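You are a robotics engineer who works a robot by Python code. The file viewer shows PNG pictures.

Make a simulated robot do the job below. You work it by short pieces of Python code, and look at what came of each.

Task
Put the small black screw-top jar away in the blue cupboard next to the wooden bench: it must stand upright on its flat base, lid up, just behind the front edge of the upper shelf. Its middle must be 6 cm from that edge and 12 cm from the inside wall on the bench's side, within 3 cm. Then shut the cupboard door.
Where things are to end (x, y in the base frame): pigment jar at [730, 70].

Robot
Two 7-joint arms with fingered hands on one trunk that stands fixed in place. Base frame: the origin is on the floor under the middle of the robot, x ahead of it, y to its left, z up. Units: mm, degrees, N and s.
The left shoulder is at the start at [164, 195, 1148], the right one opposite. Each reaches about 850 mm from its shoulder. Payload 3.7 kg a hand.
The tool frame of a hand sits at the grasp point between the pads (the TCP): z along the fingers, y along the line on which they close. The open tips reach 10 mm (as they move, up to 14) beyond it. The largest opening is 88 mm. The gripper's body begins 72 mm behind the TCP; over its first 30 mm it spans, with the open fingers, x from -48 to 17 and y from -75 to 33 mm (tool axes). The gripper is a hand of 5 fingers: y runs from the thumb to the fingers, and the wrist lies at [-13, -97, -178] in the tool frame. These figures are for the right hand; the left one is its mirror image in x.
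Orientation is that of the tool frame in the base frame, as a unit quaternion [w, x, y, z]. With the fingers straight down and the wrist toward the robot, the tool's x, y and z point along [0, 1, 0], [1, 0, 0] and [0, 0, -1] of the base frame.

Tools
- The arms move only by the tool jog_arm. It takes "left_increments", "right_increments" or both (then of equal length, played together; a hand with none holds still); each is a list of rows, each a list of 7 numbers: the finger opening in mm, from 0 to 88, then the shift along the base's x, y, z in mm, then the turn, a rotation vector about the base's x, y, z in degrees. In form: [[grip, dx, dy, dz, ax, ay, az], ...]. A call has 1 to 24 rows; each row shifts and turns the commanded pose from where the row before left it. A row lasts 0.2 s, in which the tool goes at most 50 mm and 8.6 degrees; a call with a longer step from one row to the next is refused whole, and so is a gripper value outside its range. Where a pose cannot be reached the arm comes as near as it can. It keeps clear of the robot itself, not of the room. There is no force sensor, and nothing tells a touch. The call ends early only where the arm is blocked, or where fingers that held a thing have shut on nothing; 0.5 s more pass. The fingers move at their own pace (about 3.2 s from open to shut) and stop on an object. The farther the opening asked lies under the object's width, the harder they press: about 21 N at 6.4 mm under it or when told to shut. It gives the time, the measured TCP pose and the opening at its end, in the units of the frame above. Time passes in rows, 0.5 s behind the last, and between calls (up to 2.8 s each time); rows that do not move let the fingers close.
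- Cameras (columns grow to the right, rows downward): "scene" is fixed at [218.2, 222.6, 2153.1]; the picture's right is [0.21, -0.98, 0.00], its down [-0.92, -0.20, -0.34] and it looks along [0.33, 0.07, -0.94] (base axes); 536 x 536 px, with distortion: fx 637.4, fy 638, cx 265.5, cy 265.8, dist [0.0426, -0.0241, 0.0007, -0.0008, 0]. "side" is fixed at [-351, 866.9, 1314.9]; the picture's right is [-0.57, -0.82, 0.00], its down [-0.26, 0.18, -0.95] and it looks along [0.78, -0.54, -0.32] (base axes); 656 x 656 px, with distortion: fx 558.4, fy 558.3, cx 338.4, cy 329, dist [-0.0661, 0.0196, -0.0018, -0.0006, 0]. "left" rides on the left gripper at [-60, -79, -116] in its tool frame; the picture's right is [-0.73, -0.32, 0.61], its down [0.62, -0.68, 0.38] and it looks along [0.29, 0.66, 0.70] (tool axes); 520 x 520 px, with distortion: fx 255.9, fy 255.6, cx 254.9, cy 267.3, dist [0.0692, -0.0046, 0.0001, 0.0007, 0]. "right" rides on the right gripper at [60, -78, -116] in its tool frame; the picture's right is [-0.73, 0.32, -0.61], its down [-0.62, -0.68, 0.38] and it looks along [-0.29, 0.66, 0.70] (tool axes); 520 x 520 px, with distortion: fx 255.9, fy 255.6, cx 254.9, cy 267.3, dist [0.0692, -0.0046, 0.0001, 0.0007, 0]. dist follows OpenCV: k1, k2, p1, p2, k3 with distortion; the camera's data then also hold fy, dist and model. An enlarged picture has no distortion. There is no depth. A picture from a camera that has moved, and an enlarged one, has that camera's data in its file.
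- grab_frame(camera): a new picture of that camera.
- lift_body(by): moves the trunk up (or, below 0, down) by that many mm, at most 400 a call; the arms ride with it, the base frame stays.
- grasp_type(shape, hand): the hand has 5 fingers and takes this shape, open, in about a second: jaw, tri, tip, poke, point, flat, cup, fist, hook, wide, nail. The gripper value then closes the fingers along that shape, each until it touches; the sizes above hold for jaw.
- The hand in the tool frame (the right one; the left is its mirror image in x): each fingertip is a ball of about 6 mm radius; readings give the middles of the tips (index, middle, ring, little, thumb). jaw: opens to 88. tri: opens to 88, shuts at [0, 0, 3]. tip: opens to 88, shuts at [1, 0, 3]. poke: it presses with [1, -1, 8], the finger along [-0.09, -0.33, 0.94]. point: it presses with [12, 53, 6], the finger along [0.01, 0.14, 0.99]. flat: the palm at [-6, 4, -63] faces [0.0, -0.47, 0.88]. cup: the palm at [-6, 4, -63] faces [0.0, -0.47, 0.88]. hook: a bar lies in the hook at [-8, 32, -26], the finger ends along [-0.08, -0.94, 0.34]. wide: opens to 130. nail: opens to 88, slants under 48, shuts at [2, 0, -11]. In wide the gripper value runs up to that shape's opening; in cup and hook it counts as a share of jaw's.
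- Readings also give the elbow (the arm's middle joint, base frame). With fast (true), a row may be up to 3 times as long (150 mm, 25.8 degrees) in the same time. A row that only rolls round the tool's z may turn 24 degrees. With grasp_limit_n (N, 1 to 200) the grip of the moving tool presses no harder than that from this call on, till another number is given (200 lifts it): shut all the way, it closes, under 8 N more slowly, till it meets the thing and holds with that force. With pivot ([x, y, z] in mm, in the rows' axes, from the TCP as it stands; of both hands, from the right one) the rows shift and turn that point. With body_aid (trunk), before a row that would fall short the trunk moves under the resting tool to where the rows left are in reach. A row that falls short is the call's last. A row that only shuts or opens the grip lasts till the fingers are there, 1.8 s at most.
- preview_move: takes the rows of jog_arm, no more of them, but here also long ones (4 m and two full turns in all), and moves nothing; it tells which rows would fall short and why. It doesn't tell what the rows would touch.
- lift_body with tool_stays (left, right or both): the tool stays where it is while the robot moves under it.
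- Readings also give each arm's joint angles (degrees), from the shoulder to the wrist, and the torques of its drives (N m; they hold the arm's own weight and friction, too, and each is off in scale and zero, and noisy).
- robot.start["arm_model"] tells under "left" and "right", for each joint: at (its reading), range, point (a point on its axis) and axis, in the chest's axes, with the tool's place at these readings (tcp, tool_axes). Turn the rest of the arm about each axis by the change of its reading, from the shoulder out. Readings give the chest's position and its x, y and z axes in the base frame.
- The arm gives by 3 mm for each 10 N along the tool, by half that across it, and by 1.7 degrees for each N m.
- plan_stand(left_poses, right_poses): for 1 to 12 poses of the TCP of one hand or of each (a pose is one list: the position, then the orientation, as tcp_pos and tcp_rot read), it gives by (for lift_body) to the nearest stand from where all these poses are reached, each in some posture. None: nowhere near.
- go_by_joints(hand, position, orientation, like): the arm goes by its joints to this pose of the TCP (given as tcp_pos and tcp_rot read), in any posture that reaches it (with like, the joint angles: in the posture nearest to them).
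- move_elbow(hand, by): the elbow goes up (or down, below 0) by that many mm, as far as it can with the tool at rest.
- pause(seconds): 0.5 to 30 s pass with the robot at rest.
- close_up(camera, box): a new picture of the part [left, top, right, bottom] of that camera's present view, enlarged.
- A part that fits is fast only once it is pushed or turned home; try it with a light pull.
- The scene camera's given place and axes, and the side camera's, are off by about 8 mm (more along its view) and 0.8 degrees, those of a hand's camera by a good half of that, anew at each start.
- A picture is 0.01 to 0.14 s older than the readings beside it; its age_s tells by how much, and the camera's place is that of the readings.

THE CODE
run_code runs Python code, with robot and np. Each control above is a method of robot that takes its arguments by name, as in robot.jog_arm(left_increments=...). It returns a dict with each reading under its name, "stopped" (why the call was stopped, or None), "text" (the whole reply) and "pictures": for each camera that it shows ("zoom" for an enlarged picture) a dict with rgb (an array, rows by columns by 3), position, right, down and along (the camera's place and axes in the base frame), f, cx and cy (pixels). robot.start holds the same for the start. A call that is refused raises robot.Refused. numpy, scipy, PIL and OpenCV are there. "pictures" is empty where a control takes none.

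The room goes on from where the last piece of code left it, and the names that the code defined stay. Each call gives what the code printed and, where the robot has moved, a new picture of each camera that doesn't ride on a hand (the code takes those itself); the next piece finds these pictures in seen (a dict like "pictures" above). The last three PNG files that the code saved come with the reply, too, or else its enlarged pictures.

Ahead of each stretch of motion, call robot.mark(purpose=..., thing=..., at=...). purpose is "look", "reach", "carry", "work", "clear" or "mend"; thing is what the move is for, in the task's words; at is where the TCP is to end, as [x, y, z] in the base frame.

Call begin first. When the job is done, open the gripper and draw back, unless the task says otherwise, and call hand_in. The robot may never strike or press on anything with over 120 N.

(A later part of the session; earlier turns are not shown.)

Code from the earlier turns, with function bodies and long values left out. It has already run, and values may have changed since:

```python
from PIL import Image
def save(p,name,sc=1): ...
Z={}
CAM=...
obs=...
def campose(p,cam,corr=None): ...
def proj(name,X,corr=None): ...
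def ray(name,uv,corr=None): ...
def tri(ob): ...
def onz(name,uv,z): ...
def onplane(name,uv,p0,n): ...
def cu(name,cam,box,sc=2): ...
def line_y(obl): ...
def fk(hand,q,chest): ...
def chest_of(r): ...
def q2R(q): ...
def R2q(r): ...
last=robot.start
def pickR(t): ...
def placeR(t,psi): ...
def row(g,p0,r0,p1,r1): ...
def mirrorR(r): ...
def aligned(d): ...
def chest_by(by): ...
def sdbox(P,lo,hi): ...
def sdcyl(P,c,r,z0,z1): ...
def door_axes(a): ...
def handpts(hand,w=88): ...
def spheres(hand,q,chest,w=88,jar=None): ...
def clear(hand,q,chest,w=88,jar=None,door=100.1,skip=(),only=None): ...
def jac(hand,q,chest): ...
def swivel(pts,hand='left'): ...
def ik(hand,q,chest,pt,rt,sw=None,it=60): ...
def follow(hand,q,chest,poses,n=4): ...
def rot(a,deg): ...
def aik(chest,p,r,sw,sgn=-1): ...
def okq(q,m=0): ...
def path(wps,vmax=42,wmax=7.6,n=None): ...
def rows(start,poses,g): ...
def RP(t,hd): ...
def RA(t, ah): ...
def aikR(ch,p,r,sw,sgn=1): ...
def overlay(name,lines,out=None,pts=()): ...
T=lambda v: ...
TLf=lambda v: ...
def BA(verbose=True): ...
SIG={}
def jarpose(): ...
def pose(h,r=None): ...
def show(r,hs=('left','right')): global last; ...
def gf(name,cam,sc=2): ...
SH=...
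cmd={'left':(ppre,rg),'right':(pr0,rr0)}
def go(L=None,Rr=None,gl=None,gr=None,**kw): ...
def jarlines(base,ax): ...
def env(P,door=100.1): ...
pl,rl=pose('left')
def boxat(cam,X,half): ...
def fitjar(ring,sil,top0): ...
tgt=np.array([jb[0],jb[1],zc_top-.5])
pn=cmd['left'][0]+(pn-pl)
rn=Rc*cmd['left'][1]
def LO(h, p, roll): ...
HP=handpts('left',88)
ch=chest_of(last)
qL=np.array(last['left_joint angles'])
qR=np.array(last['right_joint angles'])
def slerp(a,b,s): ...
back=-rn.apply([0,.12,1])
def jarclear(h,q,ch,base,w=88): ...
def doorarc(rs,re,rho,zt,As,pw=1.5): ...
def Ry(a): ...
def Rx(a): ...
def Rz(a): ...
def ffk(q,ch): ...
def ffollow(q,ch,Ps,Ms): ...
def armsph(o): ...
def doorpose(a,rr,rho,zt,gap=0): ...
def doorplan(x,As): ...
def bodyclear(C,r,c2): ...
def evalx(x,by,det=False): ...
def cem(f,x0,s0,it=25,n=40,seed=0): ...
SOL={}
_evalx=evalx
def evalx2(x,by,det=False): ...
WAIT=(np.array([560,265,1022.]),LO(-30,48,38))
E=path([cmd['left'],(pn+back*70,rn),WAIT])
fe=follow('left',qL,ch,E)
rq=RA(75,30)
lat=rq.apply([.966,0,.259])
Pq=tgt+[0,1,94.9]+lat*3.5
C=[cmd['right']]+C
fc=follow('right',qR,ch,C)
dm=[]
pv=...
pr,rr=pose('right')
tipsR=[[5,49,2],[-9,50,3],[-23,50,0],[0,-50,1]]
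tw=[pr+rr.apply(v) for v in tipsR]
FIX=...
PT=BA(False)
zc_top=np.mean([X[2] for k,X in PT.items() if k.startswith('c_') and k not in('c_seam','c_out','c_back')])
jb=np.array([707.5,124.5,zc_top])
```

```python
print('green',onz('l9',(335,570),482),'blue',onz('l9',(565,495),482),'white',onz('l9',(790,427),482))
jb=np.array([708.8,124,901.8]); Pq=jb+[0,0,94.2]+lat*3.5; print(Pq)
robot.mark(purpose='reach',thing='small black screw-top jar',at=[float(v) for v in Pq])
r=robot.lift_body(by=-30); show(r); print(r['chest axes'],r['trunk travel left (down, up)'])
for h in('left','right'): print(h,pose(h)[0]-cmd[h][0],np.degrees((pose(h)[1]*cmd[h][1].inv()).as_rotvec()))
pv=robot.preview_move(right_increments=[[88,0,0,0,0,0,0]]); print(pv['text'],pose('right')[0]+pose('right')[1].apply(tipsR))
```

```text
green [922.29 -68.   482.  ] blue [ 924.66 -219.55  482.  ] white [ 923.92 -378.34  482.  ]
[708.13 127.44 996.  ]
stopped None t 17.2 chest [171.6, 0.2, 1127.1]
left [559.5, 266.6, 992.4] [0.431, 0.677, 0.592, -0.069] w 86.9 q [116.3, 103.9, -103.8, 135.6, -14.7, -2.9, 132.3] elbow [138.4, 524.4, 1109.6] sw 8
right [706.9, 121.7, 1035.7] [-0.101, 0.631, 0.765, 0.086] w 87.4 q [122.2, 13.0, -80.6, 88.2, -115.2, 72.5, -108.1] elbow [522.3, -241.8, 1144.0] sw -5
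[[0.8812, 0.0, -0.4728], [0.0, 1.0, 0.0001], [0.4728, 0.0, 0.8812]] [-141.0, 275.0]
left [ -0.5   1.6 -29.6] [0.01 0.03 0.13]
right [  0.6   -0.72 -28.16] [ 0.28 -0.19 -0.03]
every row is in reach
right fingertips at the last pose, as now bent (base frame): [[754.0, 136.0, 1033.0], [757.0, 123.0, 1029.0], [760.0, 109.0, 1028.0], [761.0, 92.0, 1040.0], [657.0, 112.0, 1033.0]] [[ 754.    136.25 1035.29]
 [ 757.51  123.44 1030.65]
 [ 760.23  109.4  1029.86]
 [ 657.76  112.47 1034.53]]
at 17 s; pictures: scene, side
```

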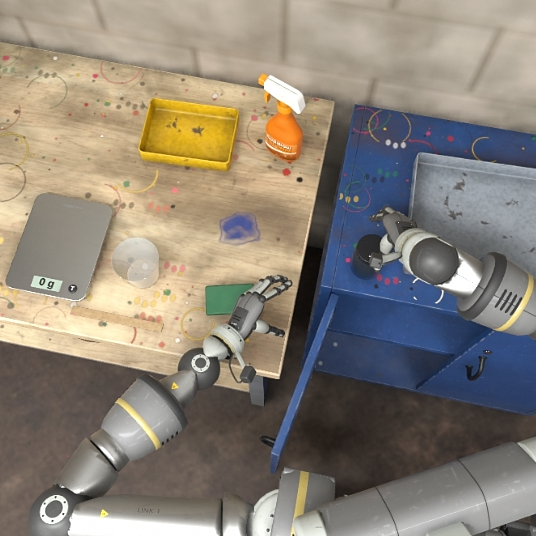

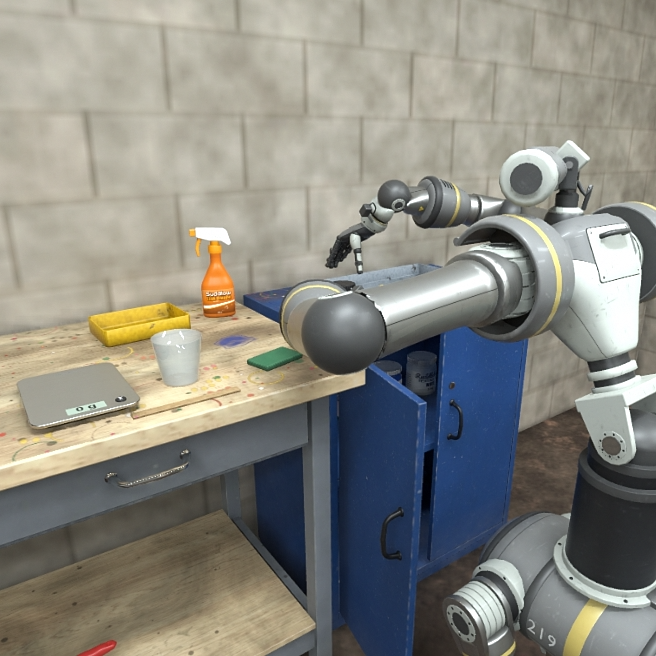

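```python
for h in cmd: cmd[h]=(cmd[h][0]+[0,0,-30],cmd[h][1])
ENVOFF=np.array([6,2.8,-4.])
ch=chest_of(last); qL=np.array(last['left_joint angles']); qR=np.array(last['right_joint angles'])
GOAL=np.array([734,64,483.])
def carry(start,ahm=42,ah1=27):
    rm=RA(75,ahm); r1=RA(75,ah1)
    D1=path([start,(start[0]+[-22,-10,26],rq),(np.array([590,68,1012.]),slerp(rq,rm,.3)),(np.array([558,56,900.]),slerp(rq,rm,.6)),(np.array([562,56,790.]),rm),(np.array([610,58,665.]),rm)])
    D2=path([D1[-1],(GOAL+[-55,0,130],slerp(rm,r1,.6)),(GOAL+[0,3.5,110],r1)])
    return D1,D2
C2=path([cmd['right'],(Pq,rq)],vmax=20)
D1,D2=carry((Pq,rq)); D=C2+D1+D2+[(GOAL+[0,3.5,92],D2[-1][1])]
jar=[np.append(rq.inv().apply([0,0,-h]),33) for h in(25,45,64)]
fd=follow('right',qR,ch,D); a,ra,na=spheres('left',qL,ch)
for (q,e),(p_,_) in zip(fd,D):
    b,rb_,_n=spheres('right',q,ch,60,jar)
    print(p_.round(),q.round(),'%.4f'%e,round(swivel(fk('right',q,ch)[2],'right')),clear('right',q,ch,60),clear('right',q,ch,60,jar,only=('jar',)),(np.linalg.norm(a[1:,None]-b[None,1:],axis=2)-ra[1:,None]-rb_[None,1:]).min().round())
pv=robot.preview_move(right_increments=rows(cmd['right'],D[-24:],88))['text'].split('\n')[0]; print(pv)
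if 'every row' in pv:
    robot.mark(purpose='reach',thing='small black screw-top jar',at=[float(v) for v in Pq])
    r=go(Rr=C2,gr=78); print(r['right_fingertips'])
    cu('l10','left',boxat('left',jb+[0,0,80],80)); overlay('l10',jarlines(jb,[0,0,1]))
    cu('r10','right',boxat('right',jb+[0,0,95],110)); overlay('r10',jarlines(jb,[0,0,1]))
```

```text
[ 707.  123. 1028.] [ 122.   13.  -81.   88. -116.   72. -108.] 0.0000 -5 (90.6, 'gtray', 'h12') (29.5, 'ctop', 'jar') 138.0
[ 707.  125. 1015.] [ 121.   12.  -82.   88. -117.   71. -107.] 0.0000 -5 (82.0, 'gtray', 'h12') (16.9, 'ctop', 'jar') 138.0
[ 708.  127. 1002.] [ 120.   12.  -83.   88. -118.   70. -107.] 0.0000 -5 (74.5, 'gtray', 'h12') (4.3, 'ctop', 'jar') 135.0
[708. 127. 996.] [ 119.   12.  -83.   88. -119.   70. -107.] 0.0000 -5 (71.3, 'gtray', 'h12') (-2.0, 'ctop', 'jar') 131.0
[ 700.  124. 1010.] [ 120.   13.  -82.   90. -118.   72. -106.] 0.0000 -5 (77.6, 'gtray', 'h12') (11.9, 'ctop', 'jar') 136.0
[ 675.  112. 1022.] [ 121.   16.  -81.   97. -117.   74. -103.] 0.0000 -4 (79.3, 'gtray', 'h12') (23.8, 'ctop', 'jar') 132.0
[ 638.   93. 1020.] [ 121.   21.  -81.  107. -117.   76.  -99.] 0.0000 -4 (71.7, 'gtray', 'h8') (22.7, 'ctop', 'jar') 139.0
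[ 602.   74. 1015.] [ 121.   25.  -81.  117. -117.   78.  -96.] 0.0000 -4 (80.5, 'gtray', 'h8') (35.7, 'ctop', 'jar') 155.0
[575.  62. 990.] [ 118.   28.  -82.  123. -120.   77.  -93.] 0.0000 -4 (82.7, 'ctop', 'h8') (45.1, 'ctop', 'jar') 169.0
[564.  58. 951.] [ 114.   30.  -86.  126. -126.   75.  -92.] 0.0000 -4 (55.4, 'ctop', 'h8') (52.1, 'ctop', 'jar') 174.0
[558.  56. 910.] [ 110.   30.  -89.  127. -133.   73.  -91.] 0.0000 -5 (40.1, 'ctop', 'h12') (57.7, 'ctop', 'jar') 186.0
[558.  56. 869.] [ 106.   31.  -93.  125. -139.   68.  -93.] 0.0000 -5 (31.0, 'ctop', 'h13') (63.4, 'ctop', 'jar') 179.0
[560.  56. 828.] [ 102.   31.  -96.  122. -144.   63.  -95.] 0.0000 -5 (28.2, 'ctop', 'h14') (83.0, 'ctop', 'jar') 181.0
[562.  56. 787.] [  98.   31.  -98.  118. -148.   59.  -96.] 0.0000 -5 (44.2, 'ctop', 'h15') (85.6, 'door', 'jar') 188.0
[571.  56. 746.] [  94.   29. -100.  112. -152.   54.  -96.] 0.0000 -5 (57.3, 'ctop', 'h20') (83.8, 'door', 'jar') 199.0
[586.  57. 708.] [  91.   28. -101.  105. -155.   49.  -97.] 0.0000 -5 (75.4, 'ctop', 'h22') (80.4, 'door', 'jar') 215.0
[602.  58. 679.] [  89.   25. -101.   98. -155.   44.  -99.] 0.0000 -4 (71.0, 'ctop', 'fo0.72') (77.1, 'door', 'jar') 231.0
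[610.  58. 665.] [  88.   24. -102.   94. -155.   41.  -99.] 0.0001 -4 (65.4, 'ctop', 'fo0.72') (75.3, 'door', 'jar') 239.0
[619.  59. 656.] [  87.   23. -101.   90. -156.   40.  -99.] 0.0000 -4 (61.2, 'ctop', 'fo0.72') (72.7, 'door', 'jar') 244.0
[639.  61. 638.] [  86.   20. -101.   84. -156.   38.  -98.] 0.0001 -4 (53.3, 'ctop', 'fo0.72') (68.0, 'shelf', 'jar') 253.0
[667.  63. 620.] [  85.   16. -100.   74. -155.   36.  -98.] 0.0000 -5 (43.7, 'ctop', 'fo0.72') (42.5, 'shelf', 'jar') 267.0
[696.  65. 605.] [  84.   11. -100.   63. -152.   32.  -99.] 0.0000 -4 (34.2, 'ctop', 'fo0.72') (27.2, 'shelf', 'jar') 281.0
[721.  67. 596.] [  84.    7. -100.   53. -148.   29. -101.] 0.0000 -3 (26.9, 'ctop', 'fo0.72') (18.4, 'shelf', 'jar') 293.0
[734.  68. 593.] [  84.    4. -100.   47. -145.   27. -103.] 0.0000 -3 (23.5, 'ctop', 'fo0.72') (15.0, 'shelf', 'jar') 293.0
[734.  68. 575.] [  83.    1. -101.   41. -144.   23. -105.] 0.0000 -2 (36.5, 'ctop', 'fo0.60') (-3.0, 'shelf', 'jar') 296.0
every row is in reach
stopped None t 18.4 chest [172.6, -0.2, 1126.7]
right [709.4, 126.5, 996.7] [-0.101, 0.63, 0.765, 0.086] w 78.5 q [119.0, 12.5, -82.8, 88.4, -118.8, 69.8, -106.4] elbow [520.7, -238.9, 1124.4] sw -5
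  err [ 1.27 -0.94  0.7 ] [ 0.29 -0.2   0.06]
[[4.9, 44.4, 3.5], [-9.4, 44.7, 4.1], [-22.7, 44.8, 0.6], [-35.4, 42.1, -13.0], [-0.2, -45.0, 3.7]]
at 18 s; pictures: scene, side, l10.png, r10.png
```

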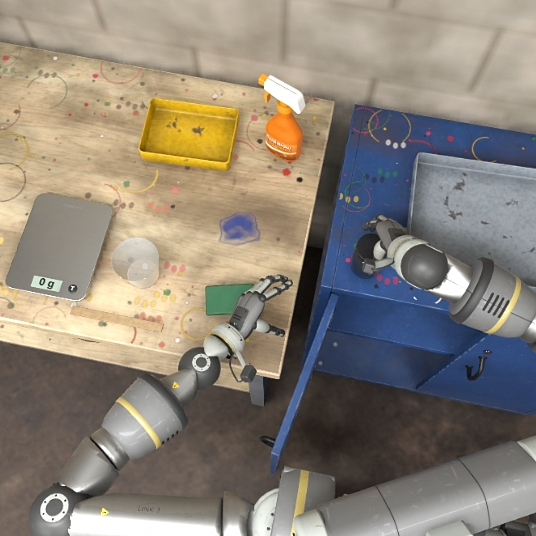

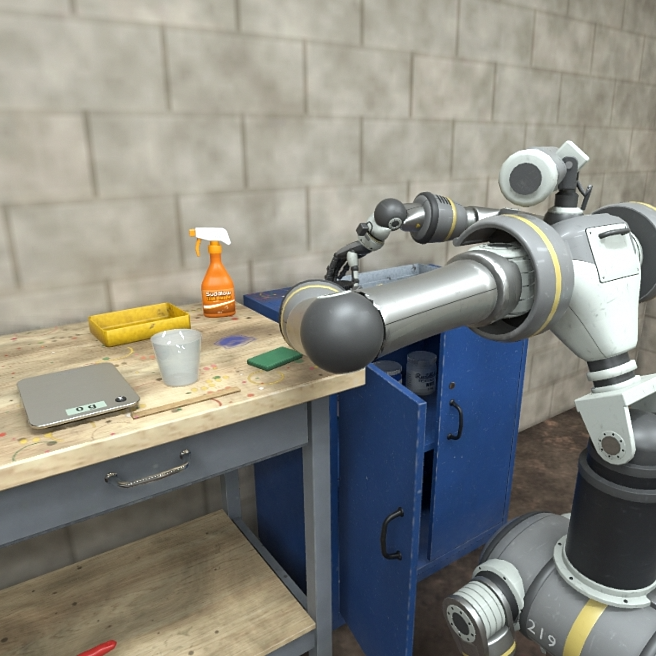

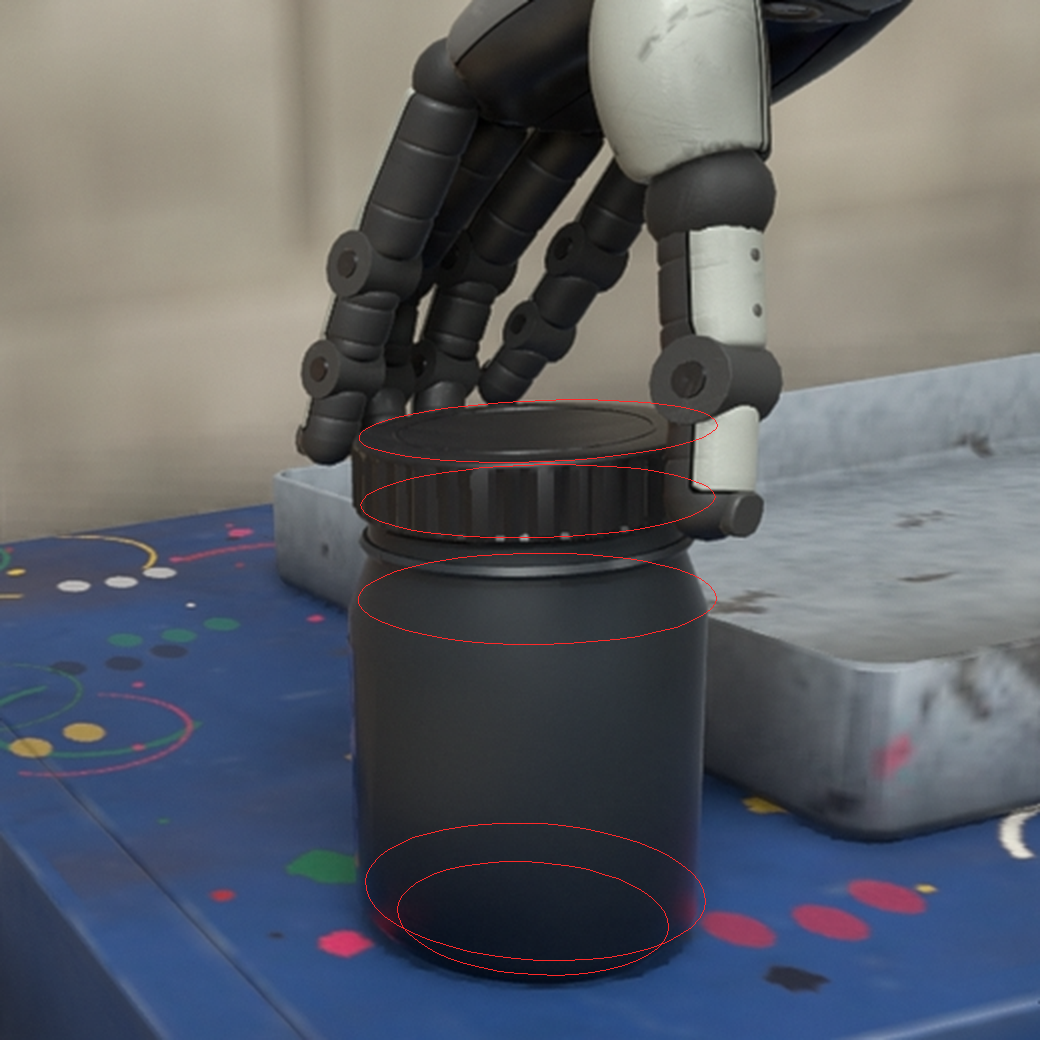

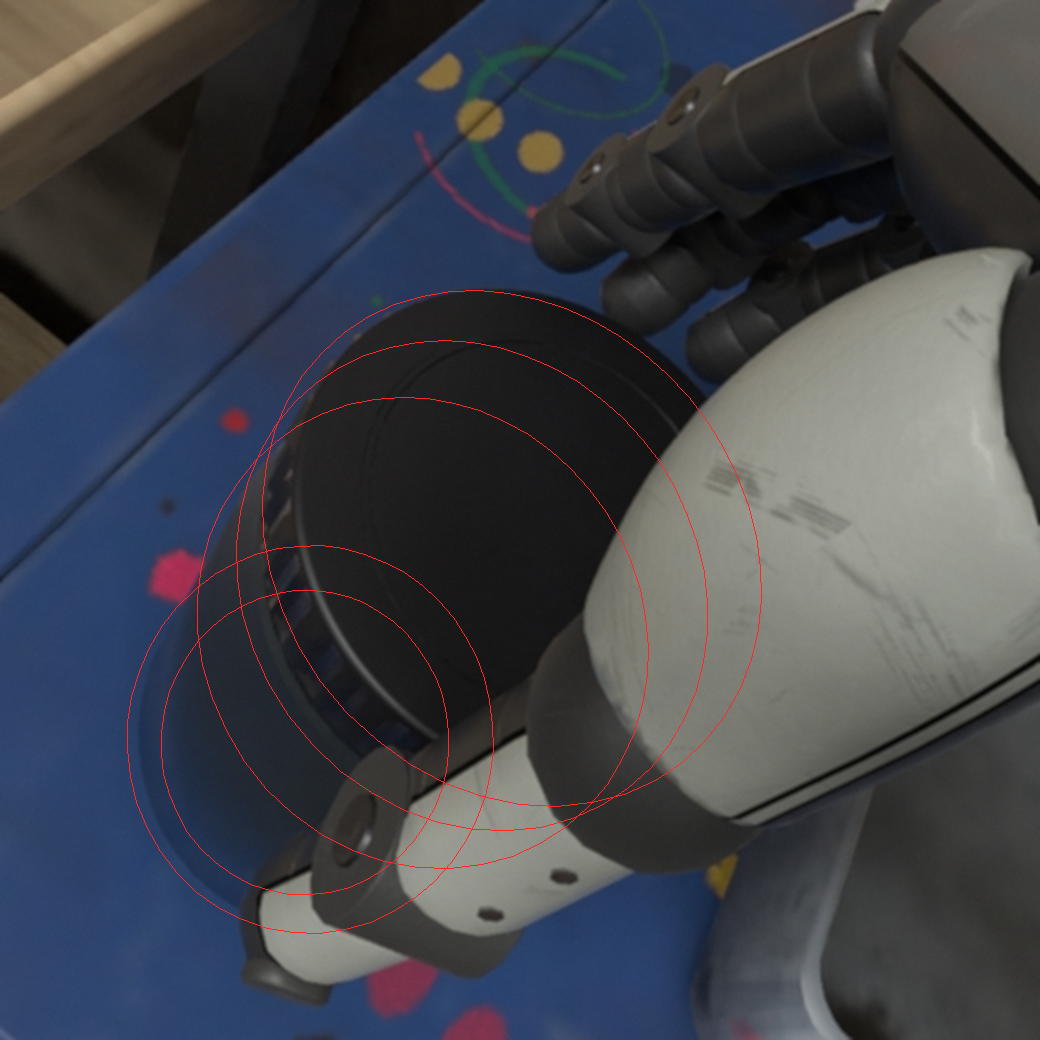

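```python
pr,rr=pose('right')
def zat(name,uv,xy):
    o,d=ray(name,uv); t=((np.array(xy[:2])-o[:2])@d[:2])/(d[:2]@d[:2]); return (o+d*t)
tw=pr+rr.apply(last['right_fingertips'])
zi=zat('l10',(328,437),tw[0]); zt=zat('l10',(708,497),tw[4]); zl=zat('l10',(524,428),jb); print(zi,tw[0],zt,tw[4],zl)
dz=(zl[2]-8.5)-(zi[2]+zt[2])/2; print('dz',dz)
if abs(dz)<5:
    Pq2=Pq+[0,0,dz if abs(dz)>1.5 else 0]
    robot.mark(purpose='reach',thing='small black screw-top jar',at=[float(v) for v in Pq2])
    r=go(Rr=[(Pq2,rq)]*(2 if abs(dz)>1.5 else 1),gr=44); print(r['right_fingertips'])
    cu('l11','left',boxat('left',jb+[0,0,80],80)); overlay('l11',jarlines(jb,[0,0,1]))
    cu('r11','right',boxat('right',jb+[0,0,95],110)); overlay('r11',jarlines(jb,[0,0,1]))
```

```text
[752.88 142.48 994.18] [751.91 140.53 994.8 ] [666.2  120.06 993.31] [665.1  118.67 992.88] [709.57 125.19 999.45]
dz -2.7979898595108352
stopped None t 19.3 chest [172.7, -0.2, 1126.6]
right [709.3, 127.1, 993.5] [-0.102, 0.63, 0.765, 0.086] w 56.9 q [118.7, 12.6, -83.0, 88.5, -119.0, 69.6, -106.3] elbow [520.8, -239.7, 1122.4] sw -5
  err [ 1.17 -0.34  0.3 ] [ 0.36 -0.11  0.07]
[[5.8, 32.2, 3.3], [-9.1, 33.9, 4.5], [-22.3, 30.4, 0.2], [-35.4, 30.9, -10.3], [-0.4, -35.1, 2.8]]
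at 19 s; pictures: scene, side, l11.png, r11.png
```

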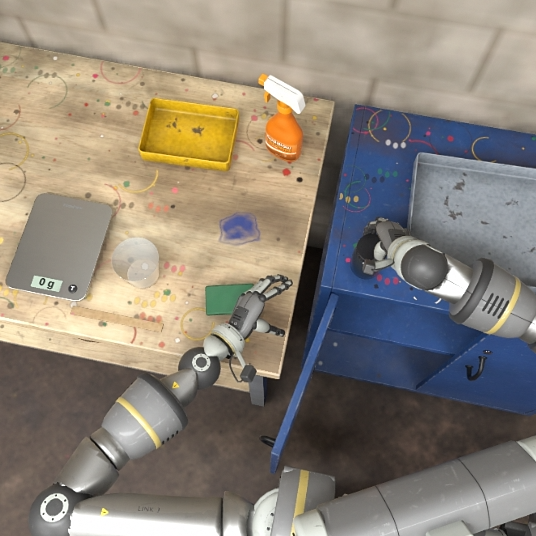

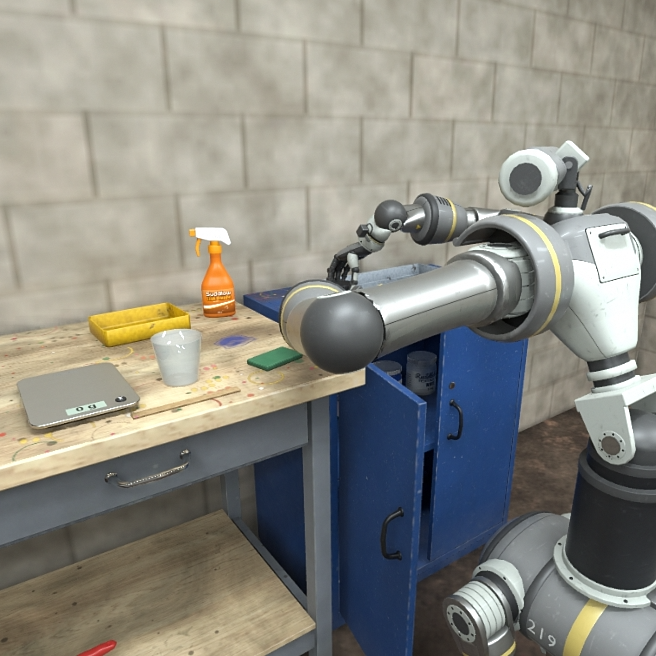

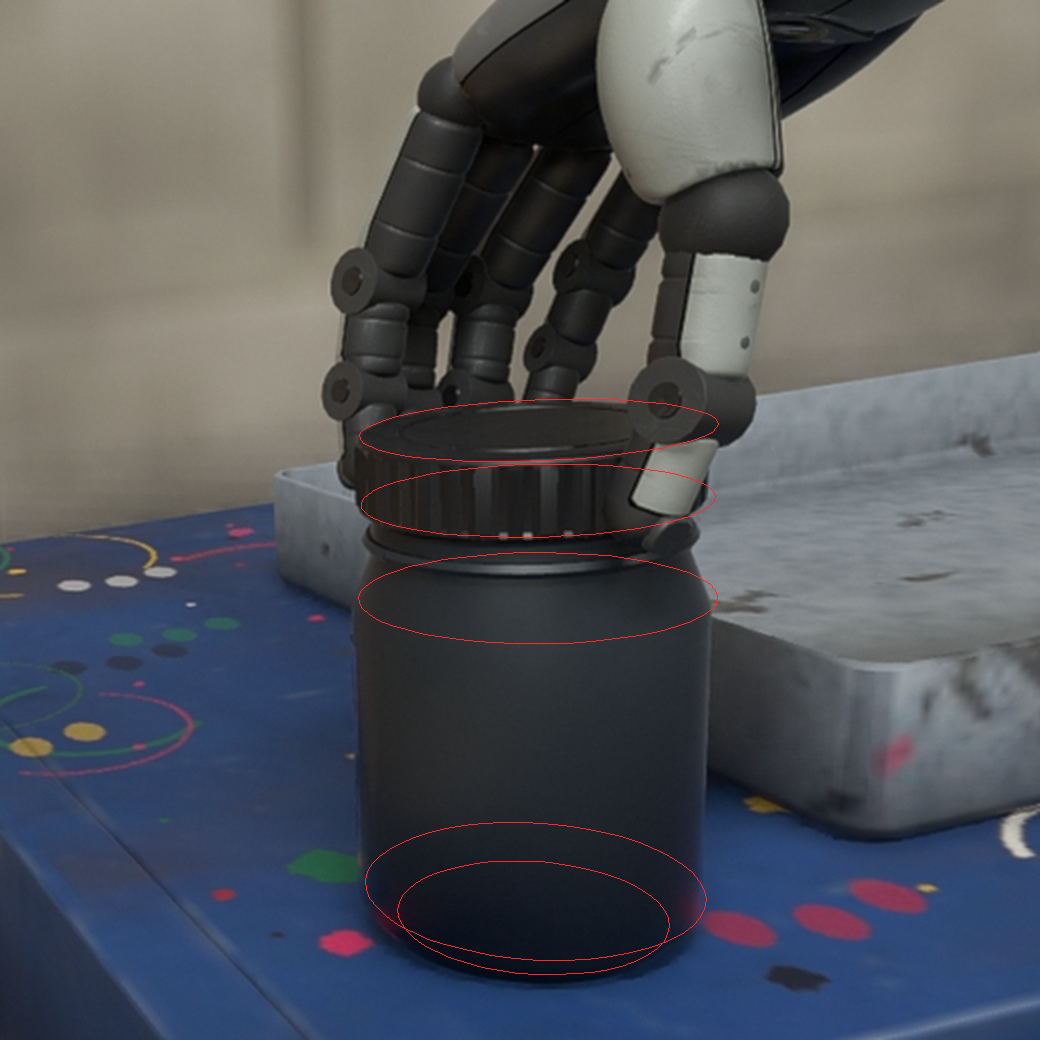

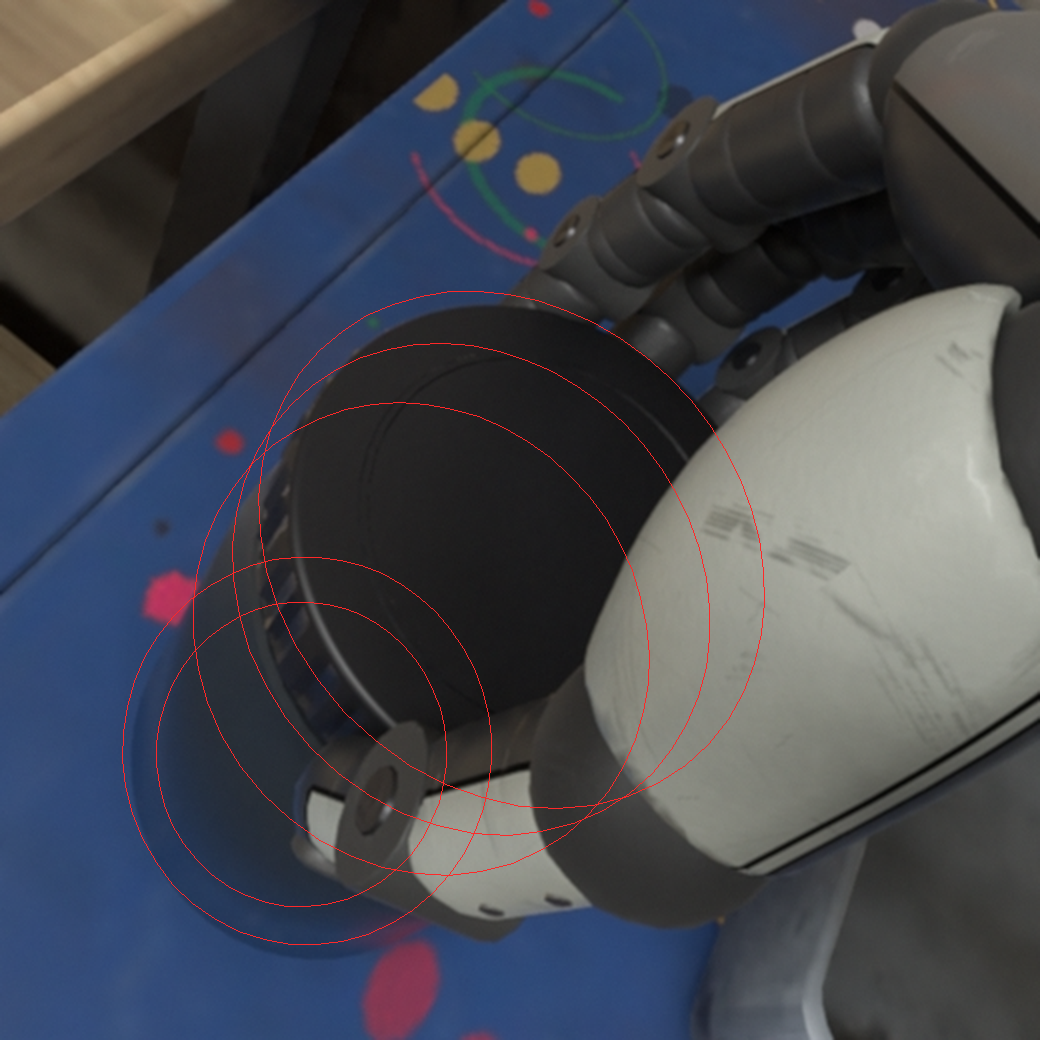

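```python
pr,rr=pose('right'); jb=np.array([708.3,124,900.3]); jb_t=rr.inv().apply(jb-pr); ja_t=rr.inv().apply([0,0,1]); RBOX=boxat('right',jb+[0,0,95],110); tq0=np.array(last['right_joint torques'])
robot.mark(purpose='carry',thing='small black screw-top jar',at=[734.,67.,576.])
s=cmd['right']; r=go(Rr=[(s[0]+[-1,0,7],rq),(s[0]+[-5,-2,18],rq),(s[0]+[-12,-5,25],rq)],gr=44); print(r['right_fingertips'],np.array(r['right_joint torques'])-tq0)
pr,rr=pose('right'); jb=pr+rr.apply(jb_t); ja=rr.apply(ja_t)
cu('l12','left',boxat('left',jb+[0,0,60],90)); overlay('l12',jarlines(jb,ja))
cu('r12','right',RBOX); overlay('r12',jarlines(jb,ja))
```

```text
stopped None t 20.6 chest [172.8, -0.1, 1126.6]
right [696.9, 121.4, 1018.3] [-0.102, 0.631, 0.765, 0.087] w 49.3 q [120.9, 13.8, -81.5, 91.4, -117.1, 72.3, -105.5] elbow [517.7, -246.3, 1139.0] sw -5
  err [ 0.77 -1.04  0.1 ] [ 0.44 -0.17 -0.03]
[[5.8, 32.2, 3.3], [-9.3, 33.9, 2.6], [-23.0, 29.0, 0.2], [-35.8, 27.6, -9.5], [0.3, -32.7, 2.7]] [ 0.19 -0.12  0.53 -0.47  0.01 -0.07 -0.11]
at 21 s; pictures: scene, side, l12.png, r12.png
```

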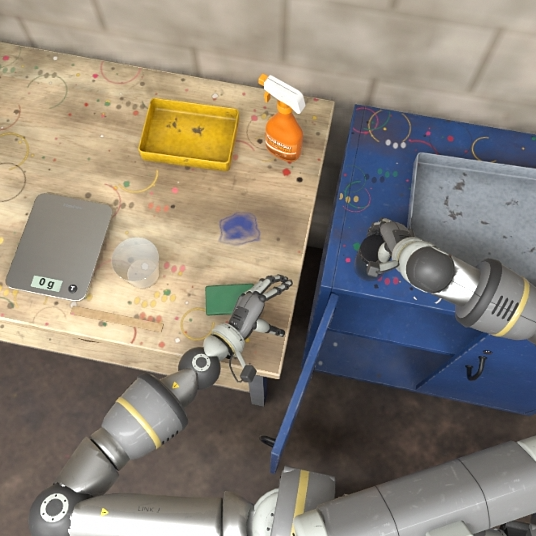

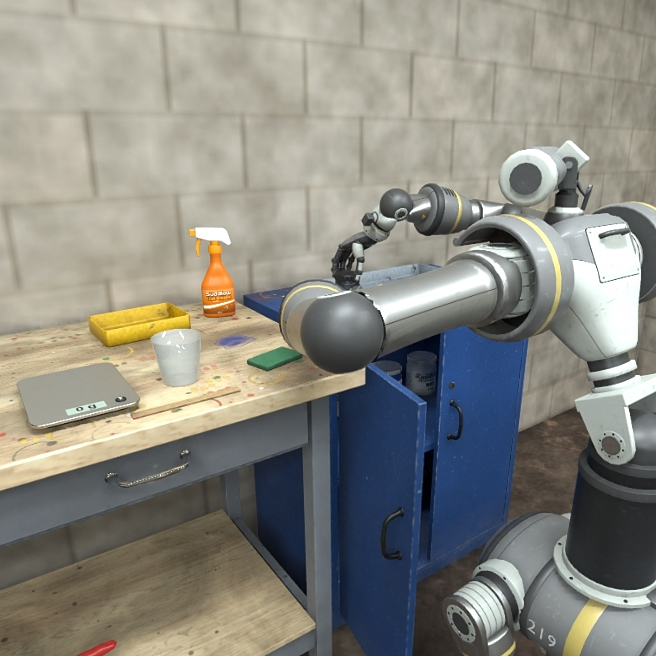

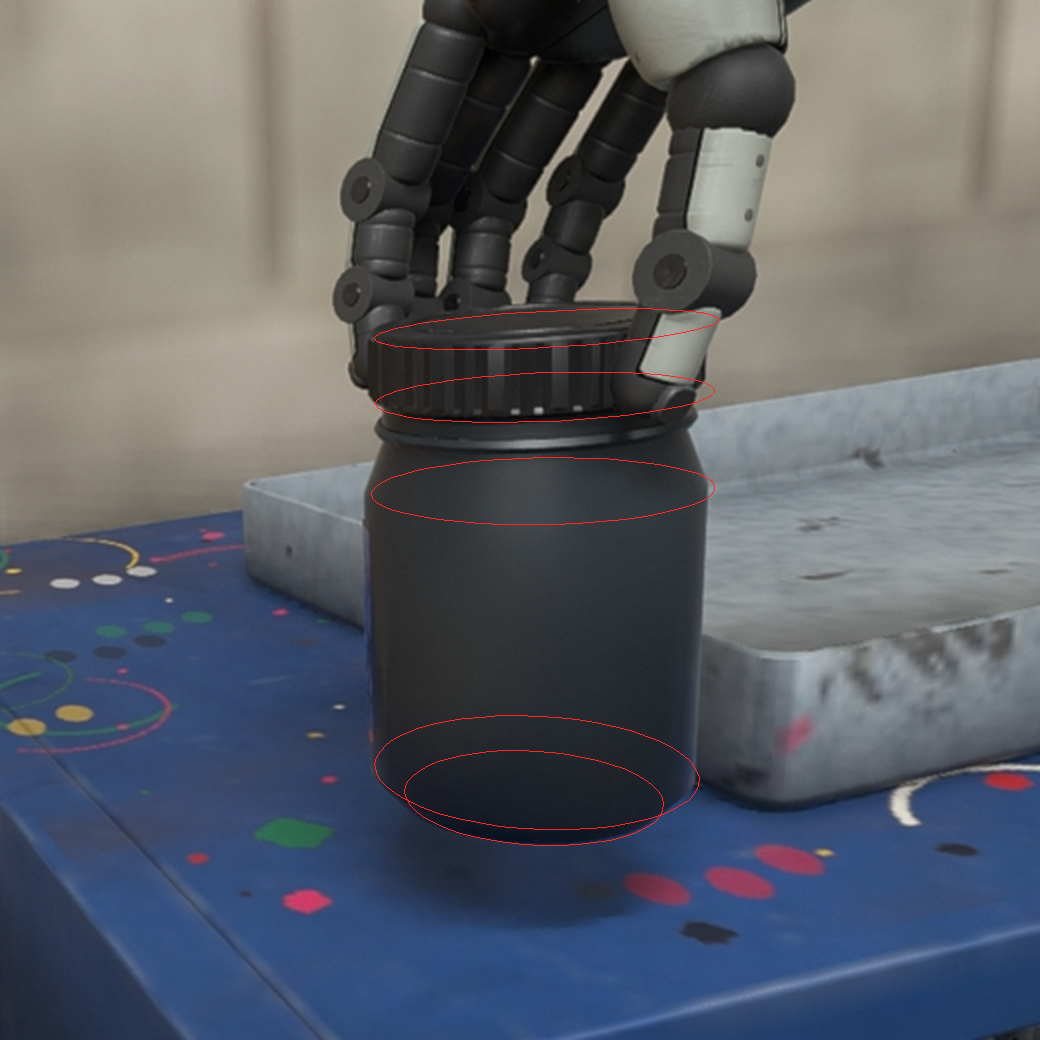

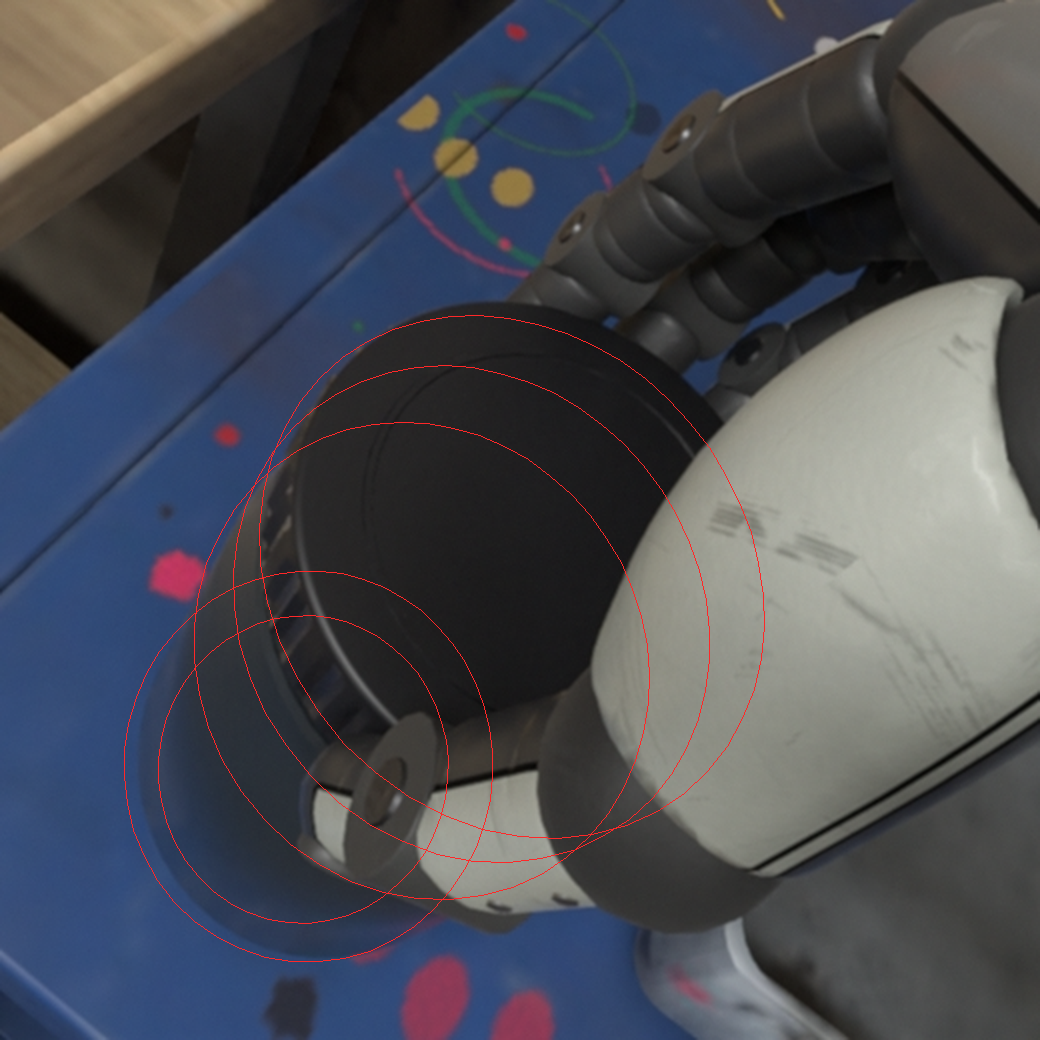

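```python
ch=chest_of(last); qR=np.array(last['right_joint angles']); rm=RA(75,44)
D1=path([cmd['right'],(np.array([590,68,1012.]),slerp(rq,rm,.3)),(np.array([556,56,900.]),slerp(rq,rm,.6)),(np.array([560,56,790.]),rm),(np.array([615,58,655.]),rm)],vmax=40)
fd=follow('right',qR,ch,D1); print(len(D1),fd[-1][0],min(clear('right',q,ch,60,jar) for q,e in fd[1:]))
pv=robot.preview_move(right_increments=rows(cmd['right'],D1,44))['text'].split('\n')[0]; print(pv)
if 'every row' in pv:
    r=go(Rr=D1,gr=44); print(r['right_fingertips'])
    pr,rr=pose('right'); jb=pr+rr.apply(jb_t); ja=rr.apply(ja_t)
    shelf=[[[677,182.3,482],[677,-172,482]],[[677,182.3,482],[900,182.3,482]]]
    cu('r13','right',[0,0,520,520]); overlay('r13',jarlines(jb,ja)+shelf+jarlines(np.array([735,63,482.]),[0,0,1])[:1])
    cu('l13','left',[280,280,520,520]); overlay('l13',jarlines(jb,ja)+shelf[:1])
```

```text
15 [  87.91   23.57 -102.03   90.9  -153.77   38.31 -102.55] (19.6, 'ctop', 'jar')
every row is in reach
stopped None t 24.0 chest [172.7, -0.2, 1126.8]
right [614.5, 56.6, 653.4] [-0.112, 0.532, 0.836, 0.071] w 49.3 q [87.1, 23.9, -101.0, 90.7, -153.5, 38.1, -103.8] elbow [458.6, -304.0, 947.9] sw -4
  err [-0.5 -1.4 -1.6] [0.21 0.13 0.1 ]
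[[5.8, 32.2, 3.3], [-9.3, 33.4, 3.3], [-23.0, 29.0, 0.2], [-35.8, 27.6, -9.5], [0.3, -32.7, 2.7]]
at 24 s; pictures: scene, side, r13.png, l13.png
```

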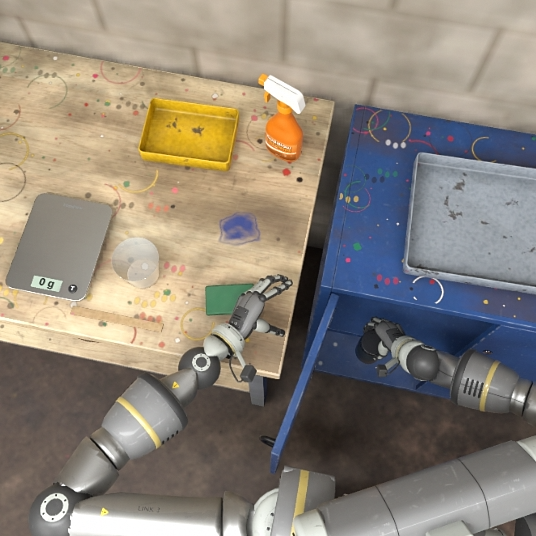

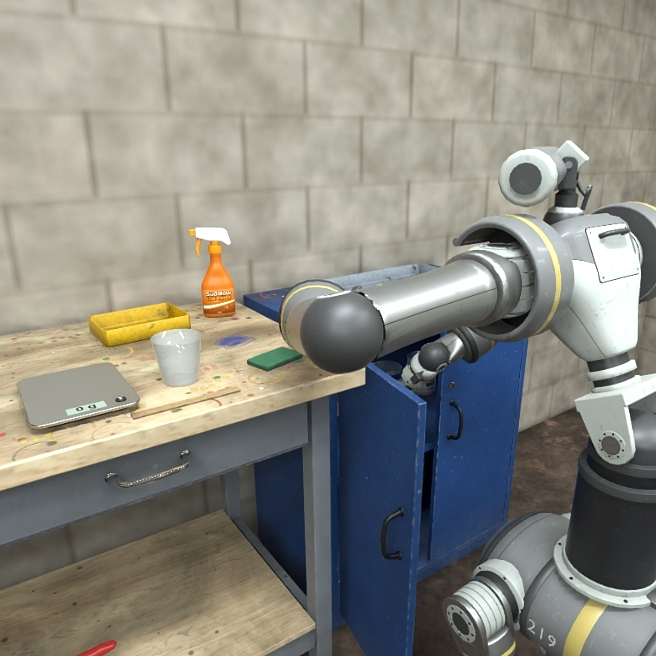

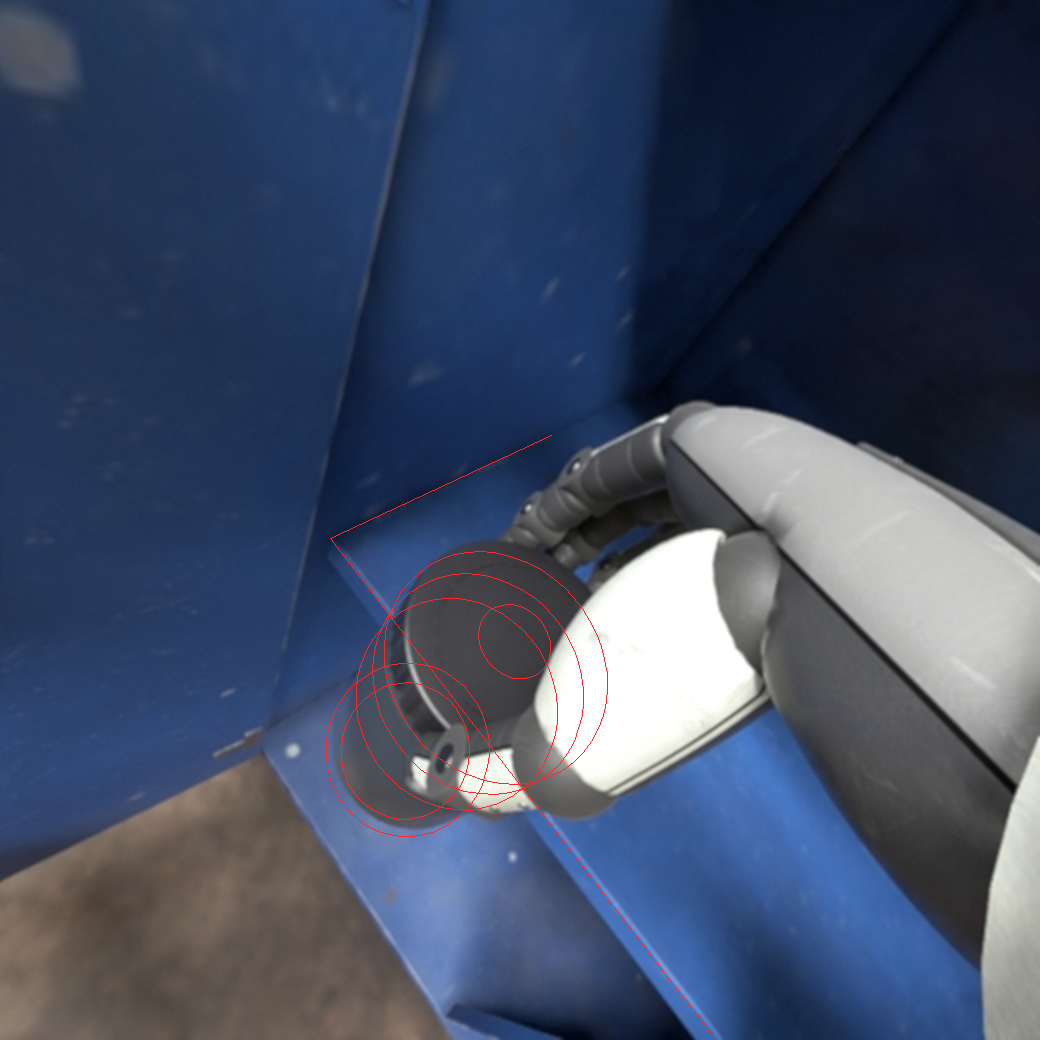

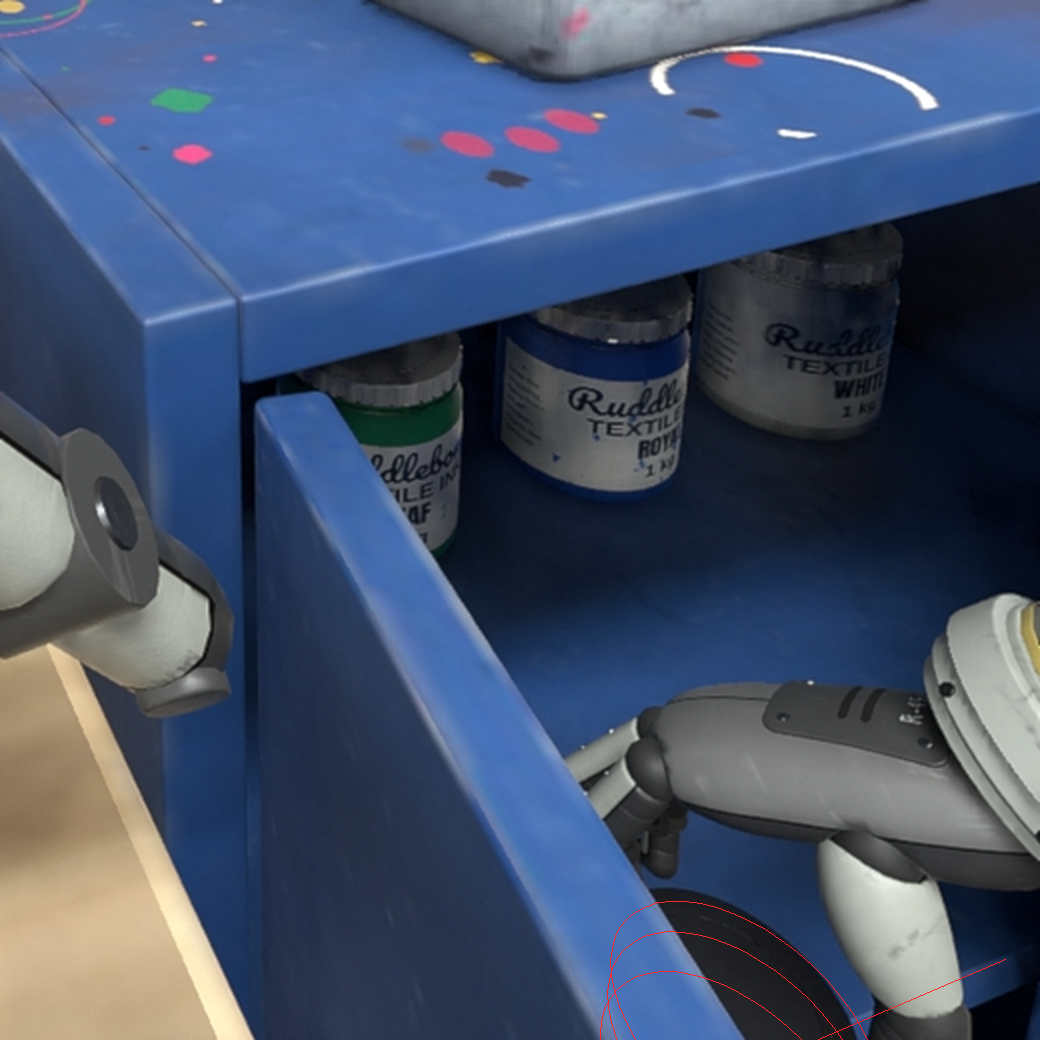

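```python
ch=chest_of(last); qR=np.array(last['right_joint angles'])
z=cu('r14','right',[140,170,300,330])
im=np.asarray(z['rgb']).astype(float); im=np.clip((im/ im.mean()*110),0,255); Image.fromarray(im.astype(np.uint8)).resize((1040,1040),Image.LANCZOS).save('r14.png')
for zz in(478,482,486): print(zz,proj('r14',np.array([[677,182.3,zz],[760,182.3,zz],[850,182.3,zz],[677,120,zz]])).round().tolist())
def sphlines(name,C_,r_):
    o=campose(Z[name],CAM[name])[0]; L=[]; a=np.linspace(0,2*np.pi,33)[:,None]
    for c,rr_ in zip(C_,r_):
        d=c-o; u=np.cross(d,[1,0,0]);u/=np.linalg.norm(u); v=np.cross(d,u);v/=np.linalg.norm(v); L.append(c+rr_*(np.cos(a)*u+np.sin(a)*v))
    return L
C_,r_,nm_=spheres('right',qR,ch,55)
cu('s14','scene',[336,270,536,470]); overlay('s14',sphlines('s14',C_[7:14],r_[7:14])+jarlines(jb,ja)+shelf[:1])
for ah1 in(18,22,27,32):
    r1=RA(75,ah1); G_=np.array([733,66.5,575.2])
    D2=path([cmd['right'],(G_+[-58,-3,28],slerp(rm,r1,.5)),(G_+[0,0,10],r1)],vmax=30)+[(G_,r1)]
    fd=follow('right',qR,ch,D2); print(ah1,len(D2),fd[-1][0],min(q[4] for q,e in fd),min(clear('right',q,ch,60) for q,e in fd),robot.preview_move(right_increments=rows(cmd['right'],D2,44))['text'].split('\n')[0])
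```

```text
478 [[180.0, 658.0], [491.0, 511.0], [746.0, 390.0], [364.0, 897.0]]
482 [[183.0, 648.0], [496.0, 501.0], [752.0, 381.0], [369.0, 889.0]]
486 [[186.0, 637.0], [501.0, 490.0], [758.0, 371.0], [373.0, 880.0]]
18 8 [  79.44    1.58  -93.1    43.94 -156.97   32.23  -94.11] -157.6796609177826 (38.8, 'ctop', 'fo0.72') every row is in reach
22 8 [  80.49    1.95  -95.25   43.42 -152.6    28.85  -98.92] -155.60222715825034 (35.5, 'ctop', 'fo0.72') every row is in reach
27 8 [  82.1     2.08  -98.85   42.27 -145.35   24.38 -105.83] -154.23165657373488 (30.7, 'ctop', 'fo0.72') every row is in reach
32 8 [  84.14    1.66 -104.09   40.48 -134.83   19.54 -114.47] -153.6703562502541 (25.3, 'ctop', 'fo0.72') every row is in reach
at 24 s; pictures: scene, side, r14.png, s14.png
```

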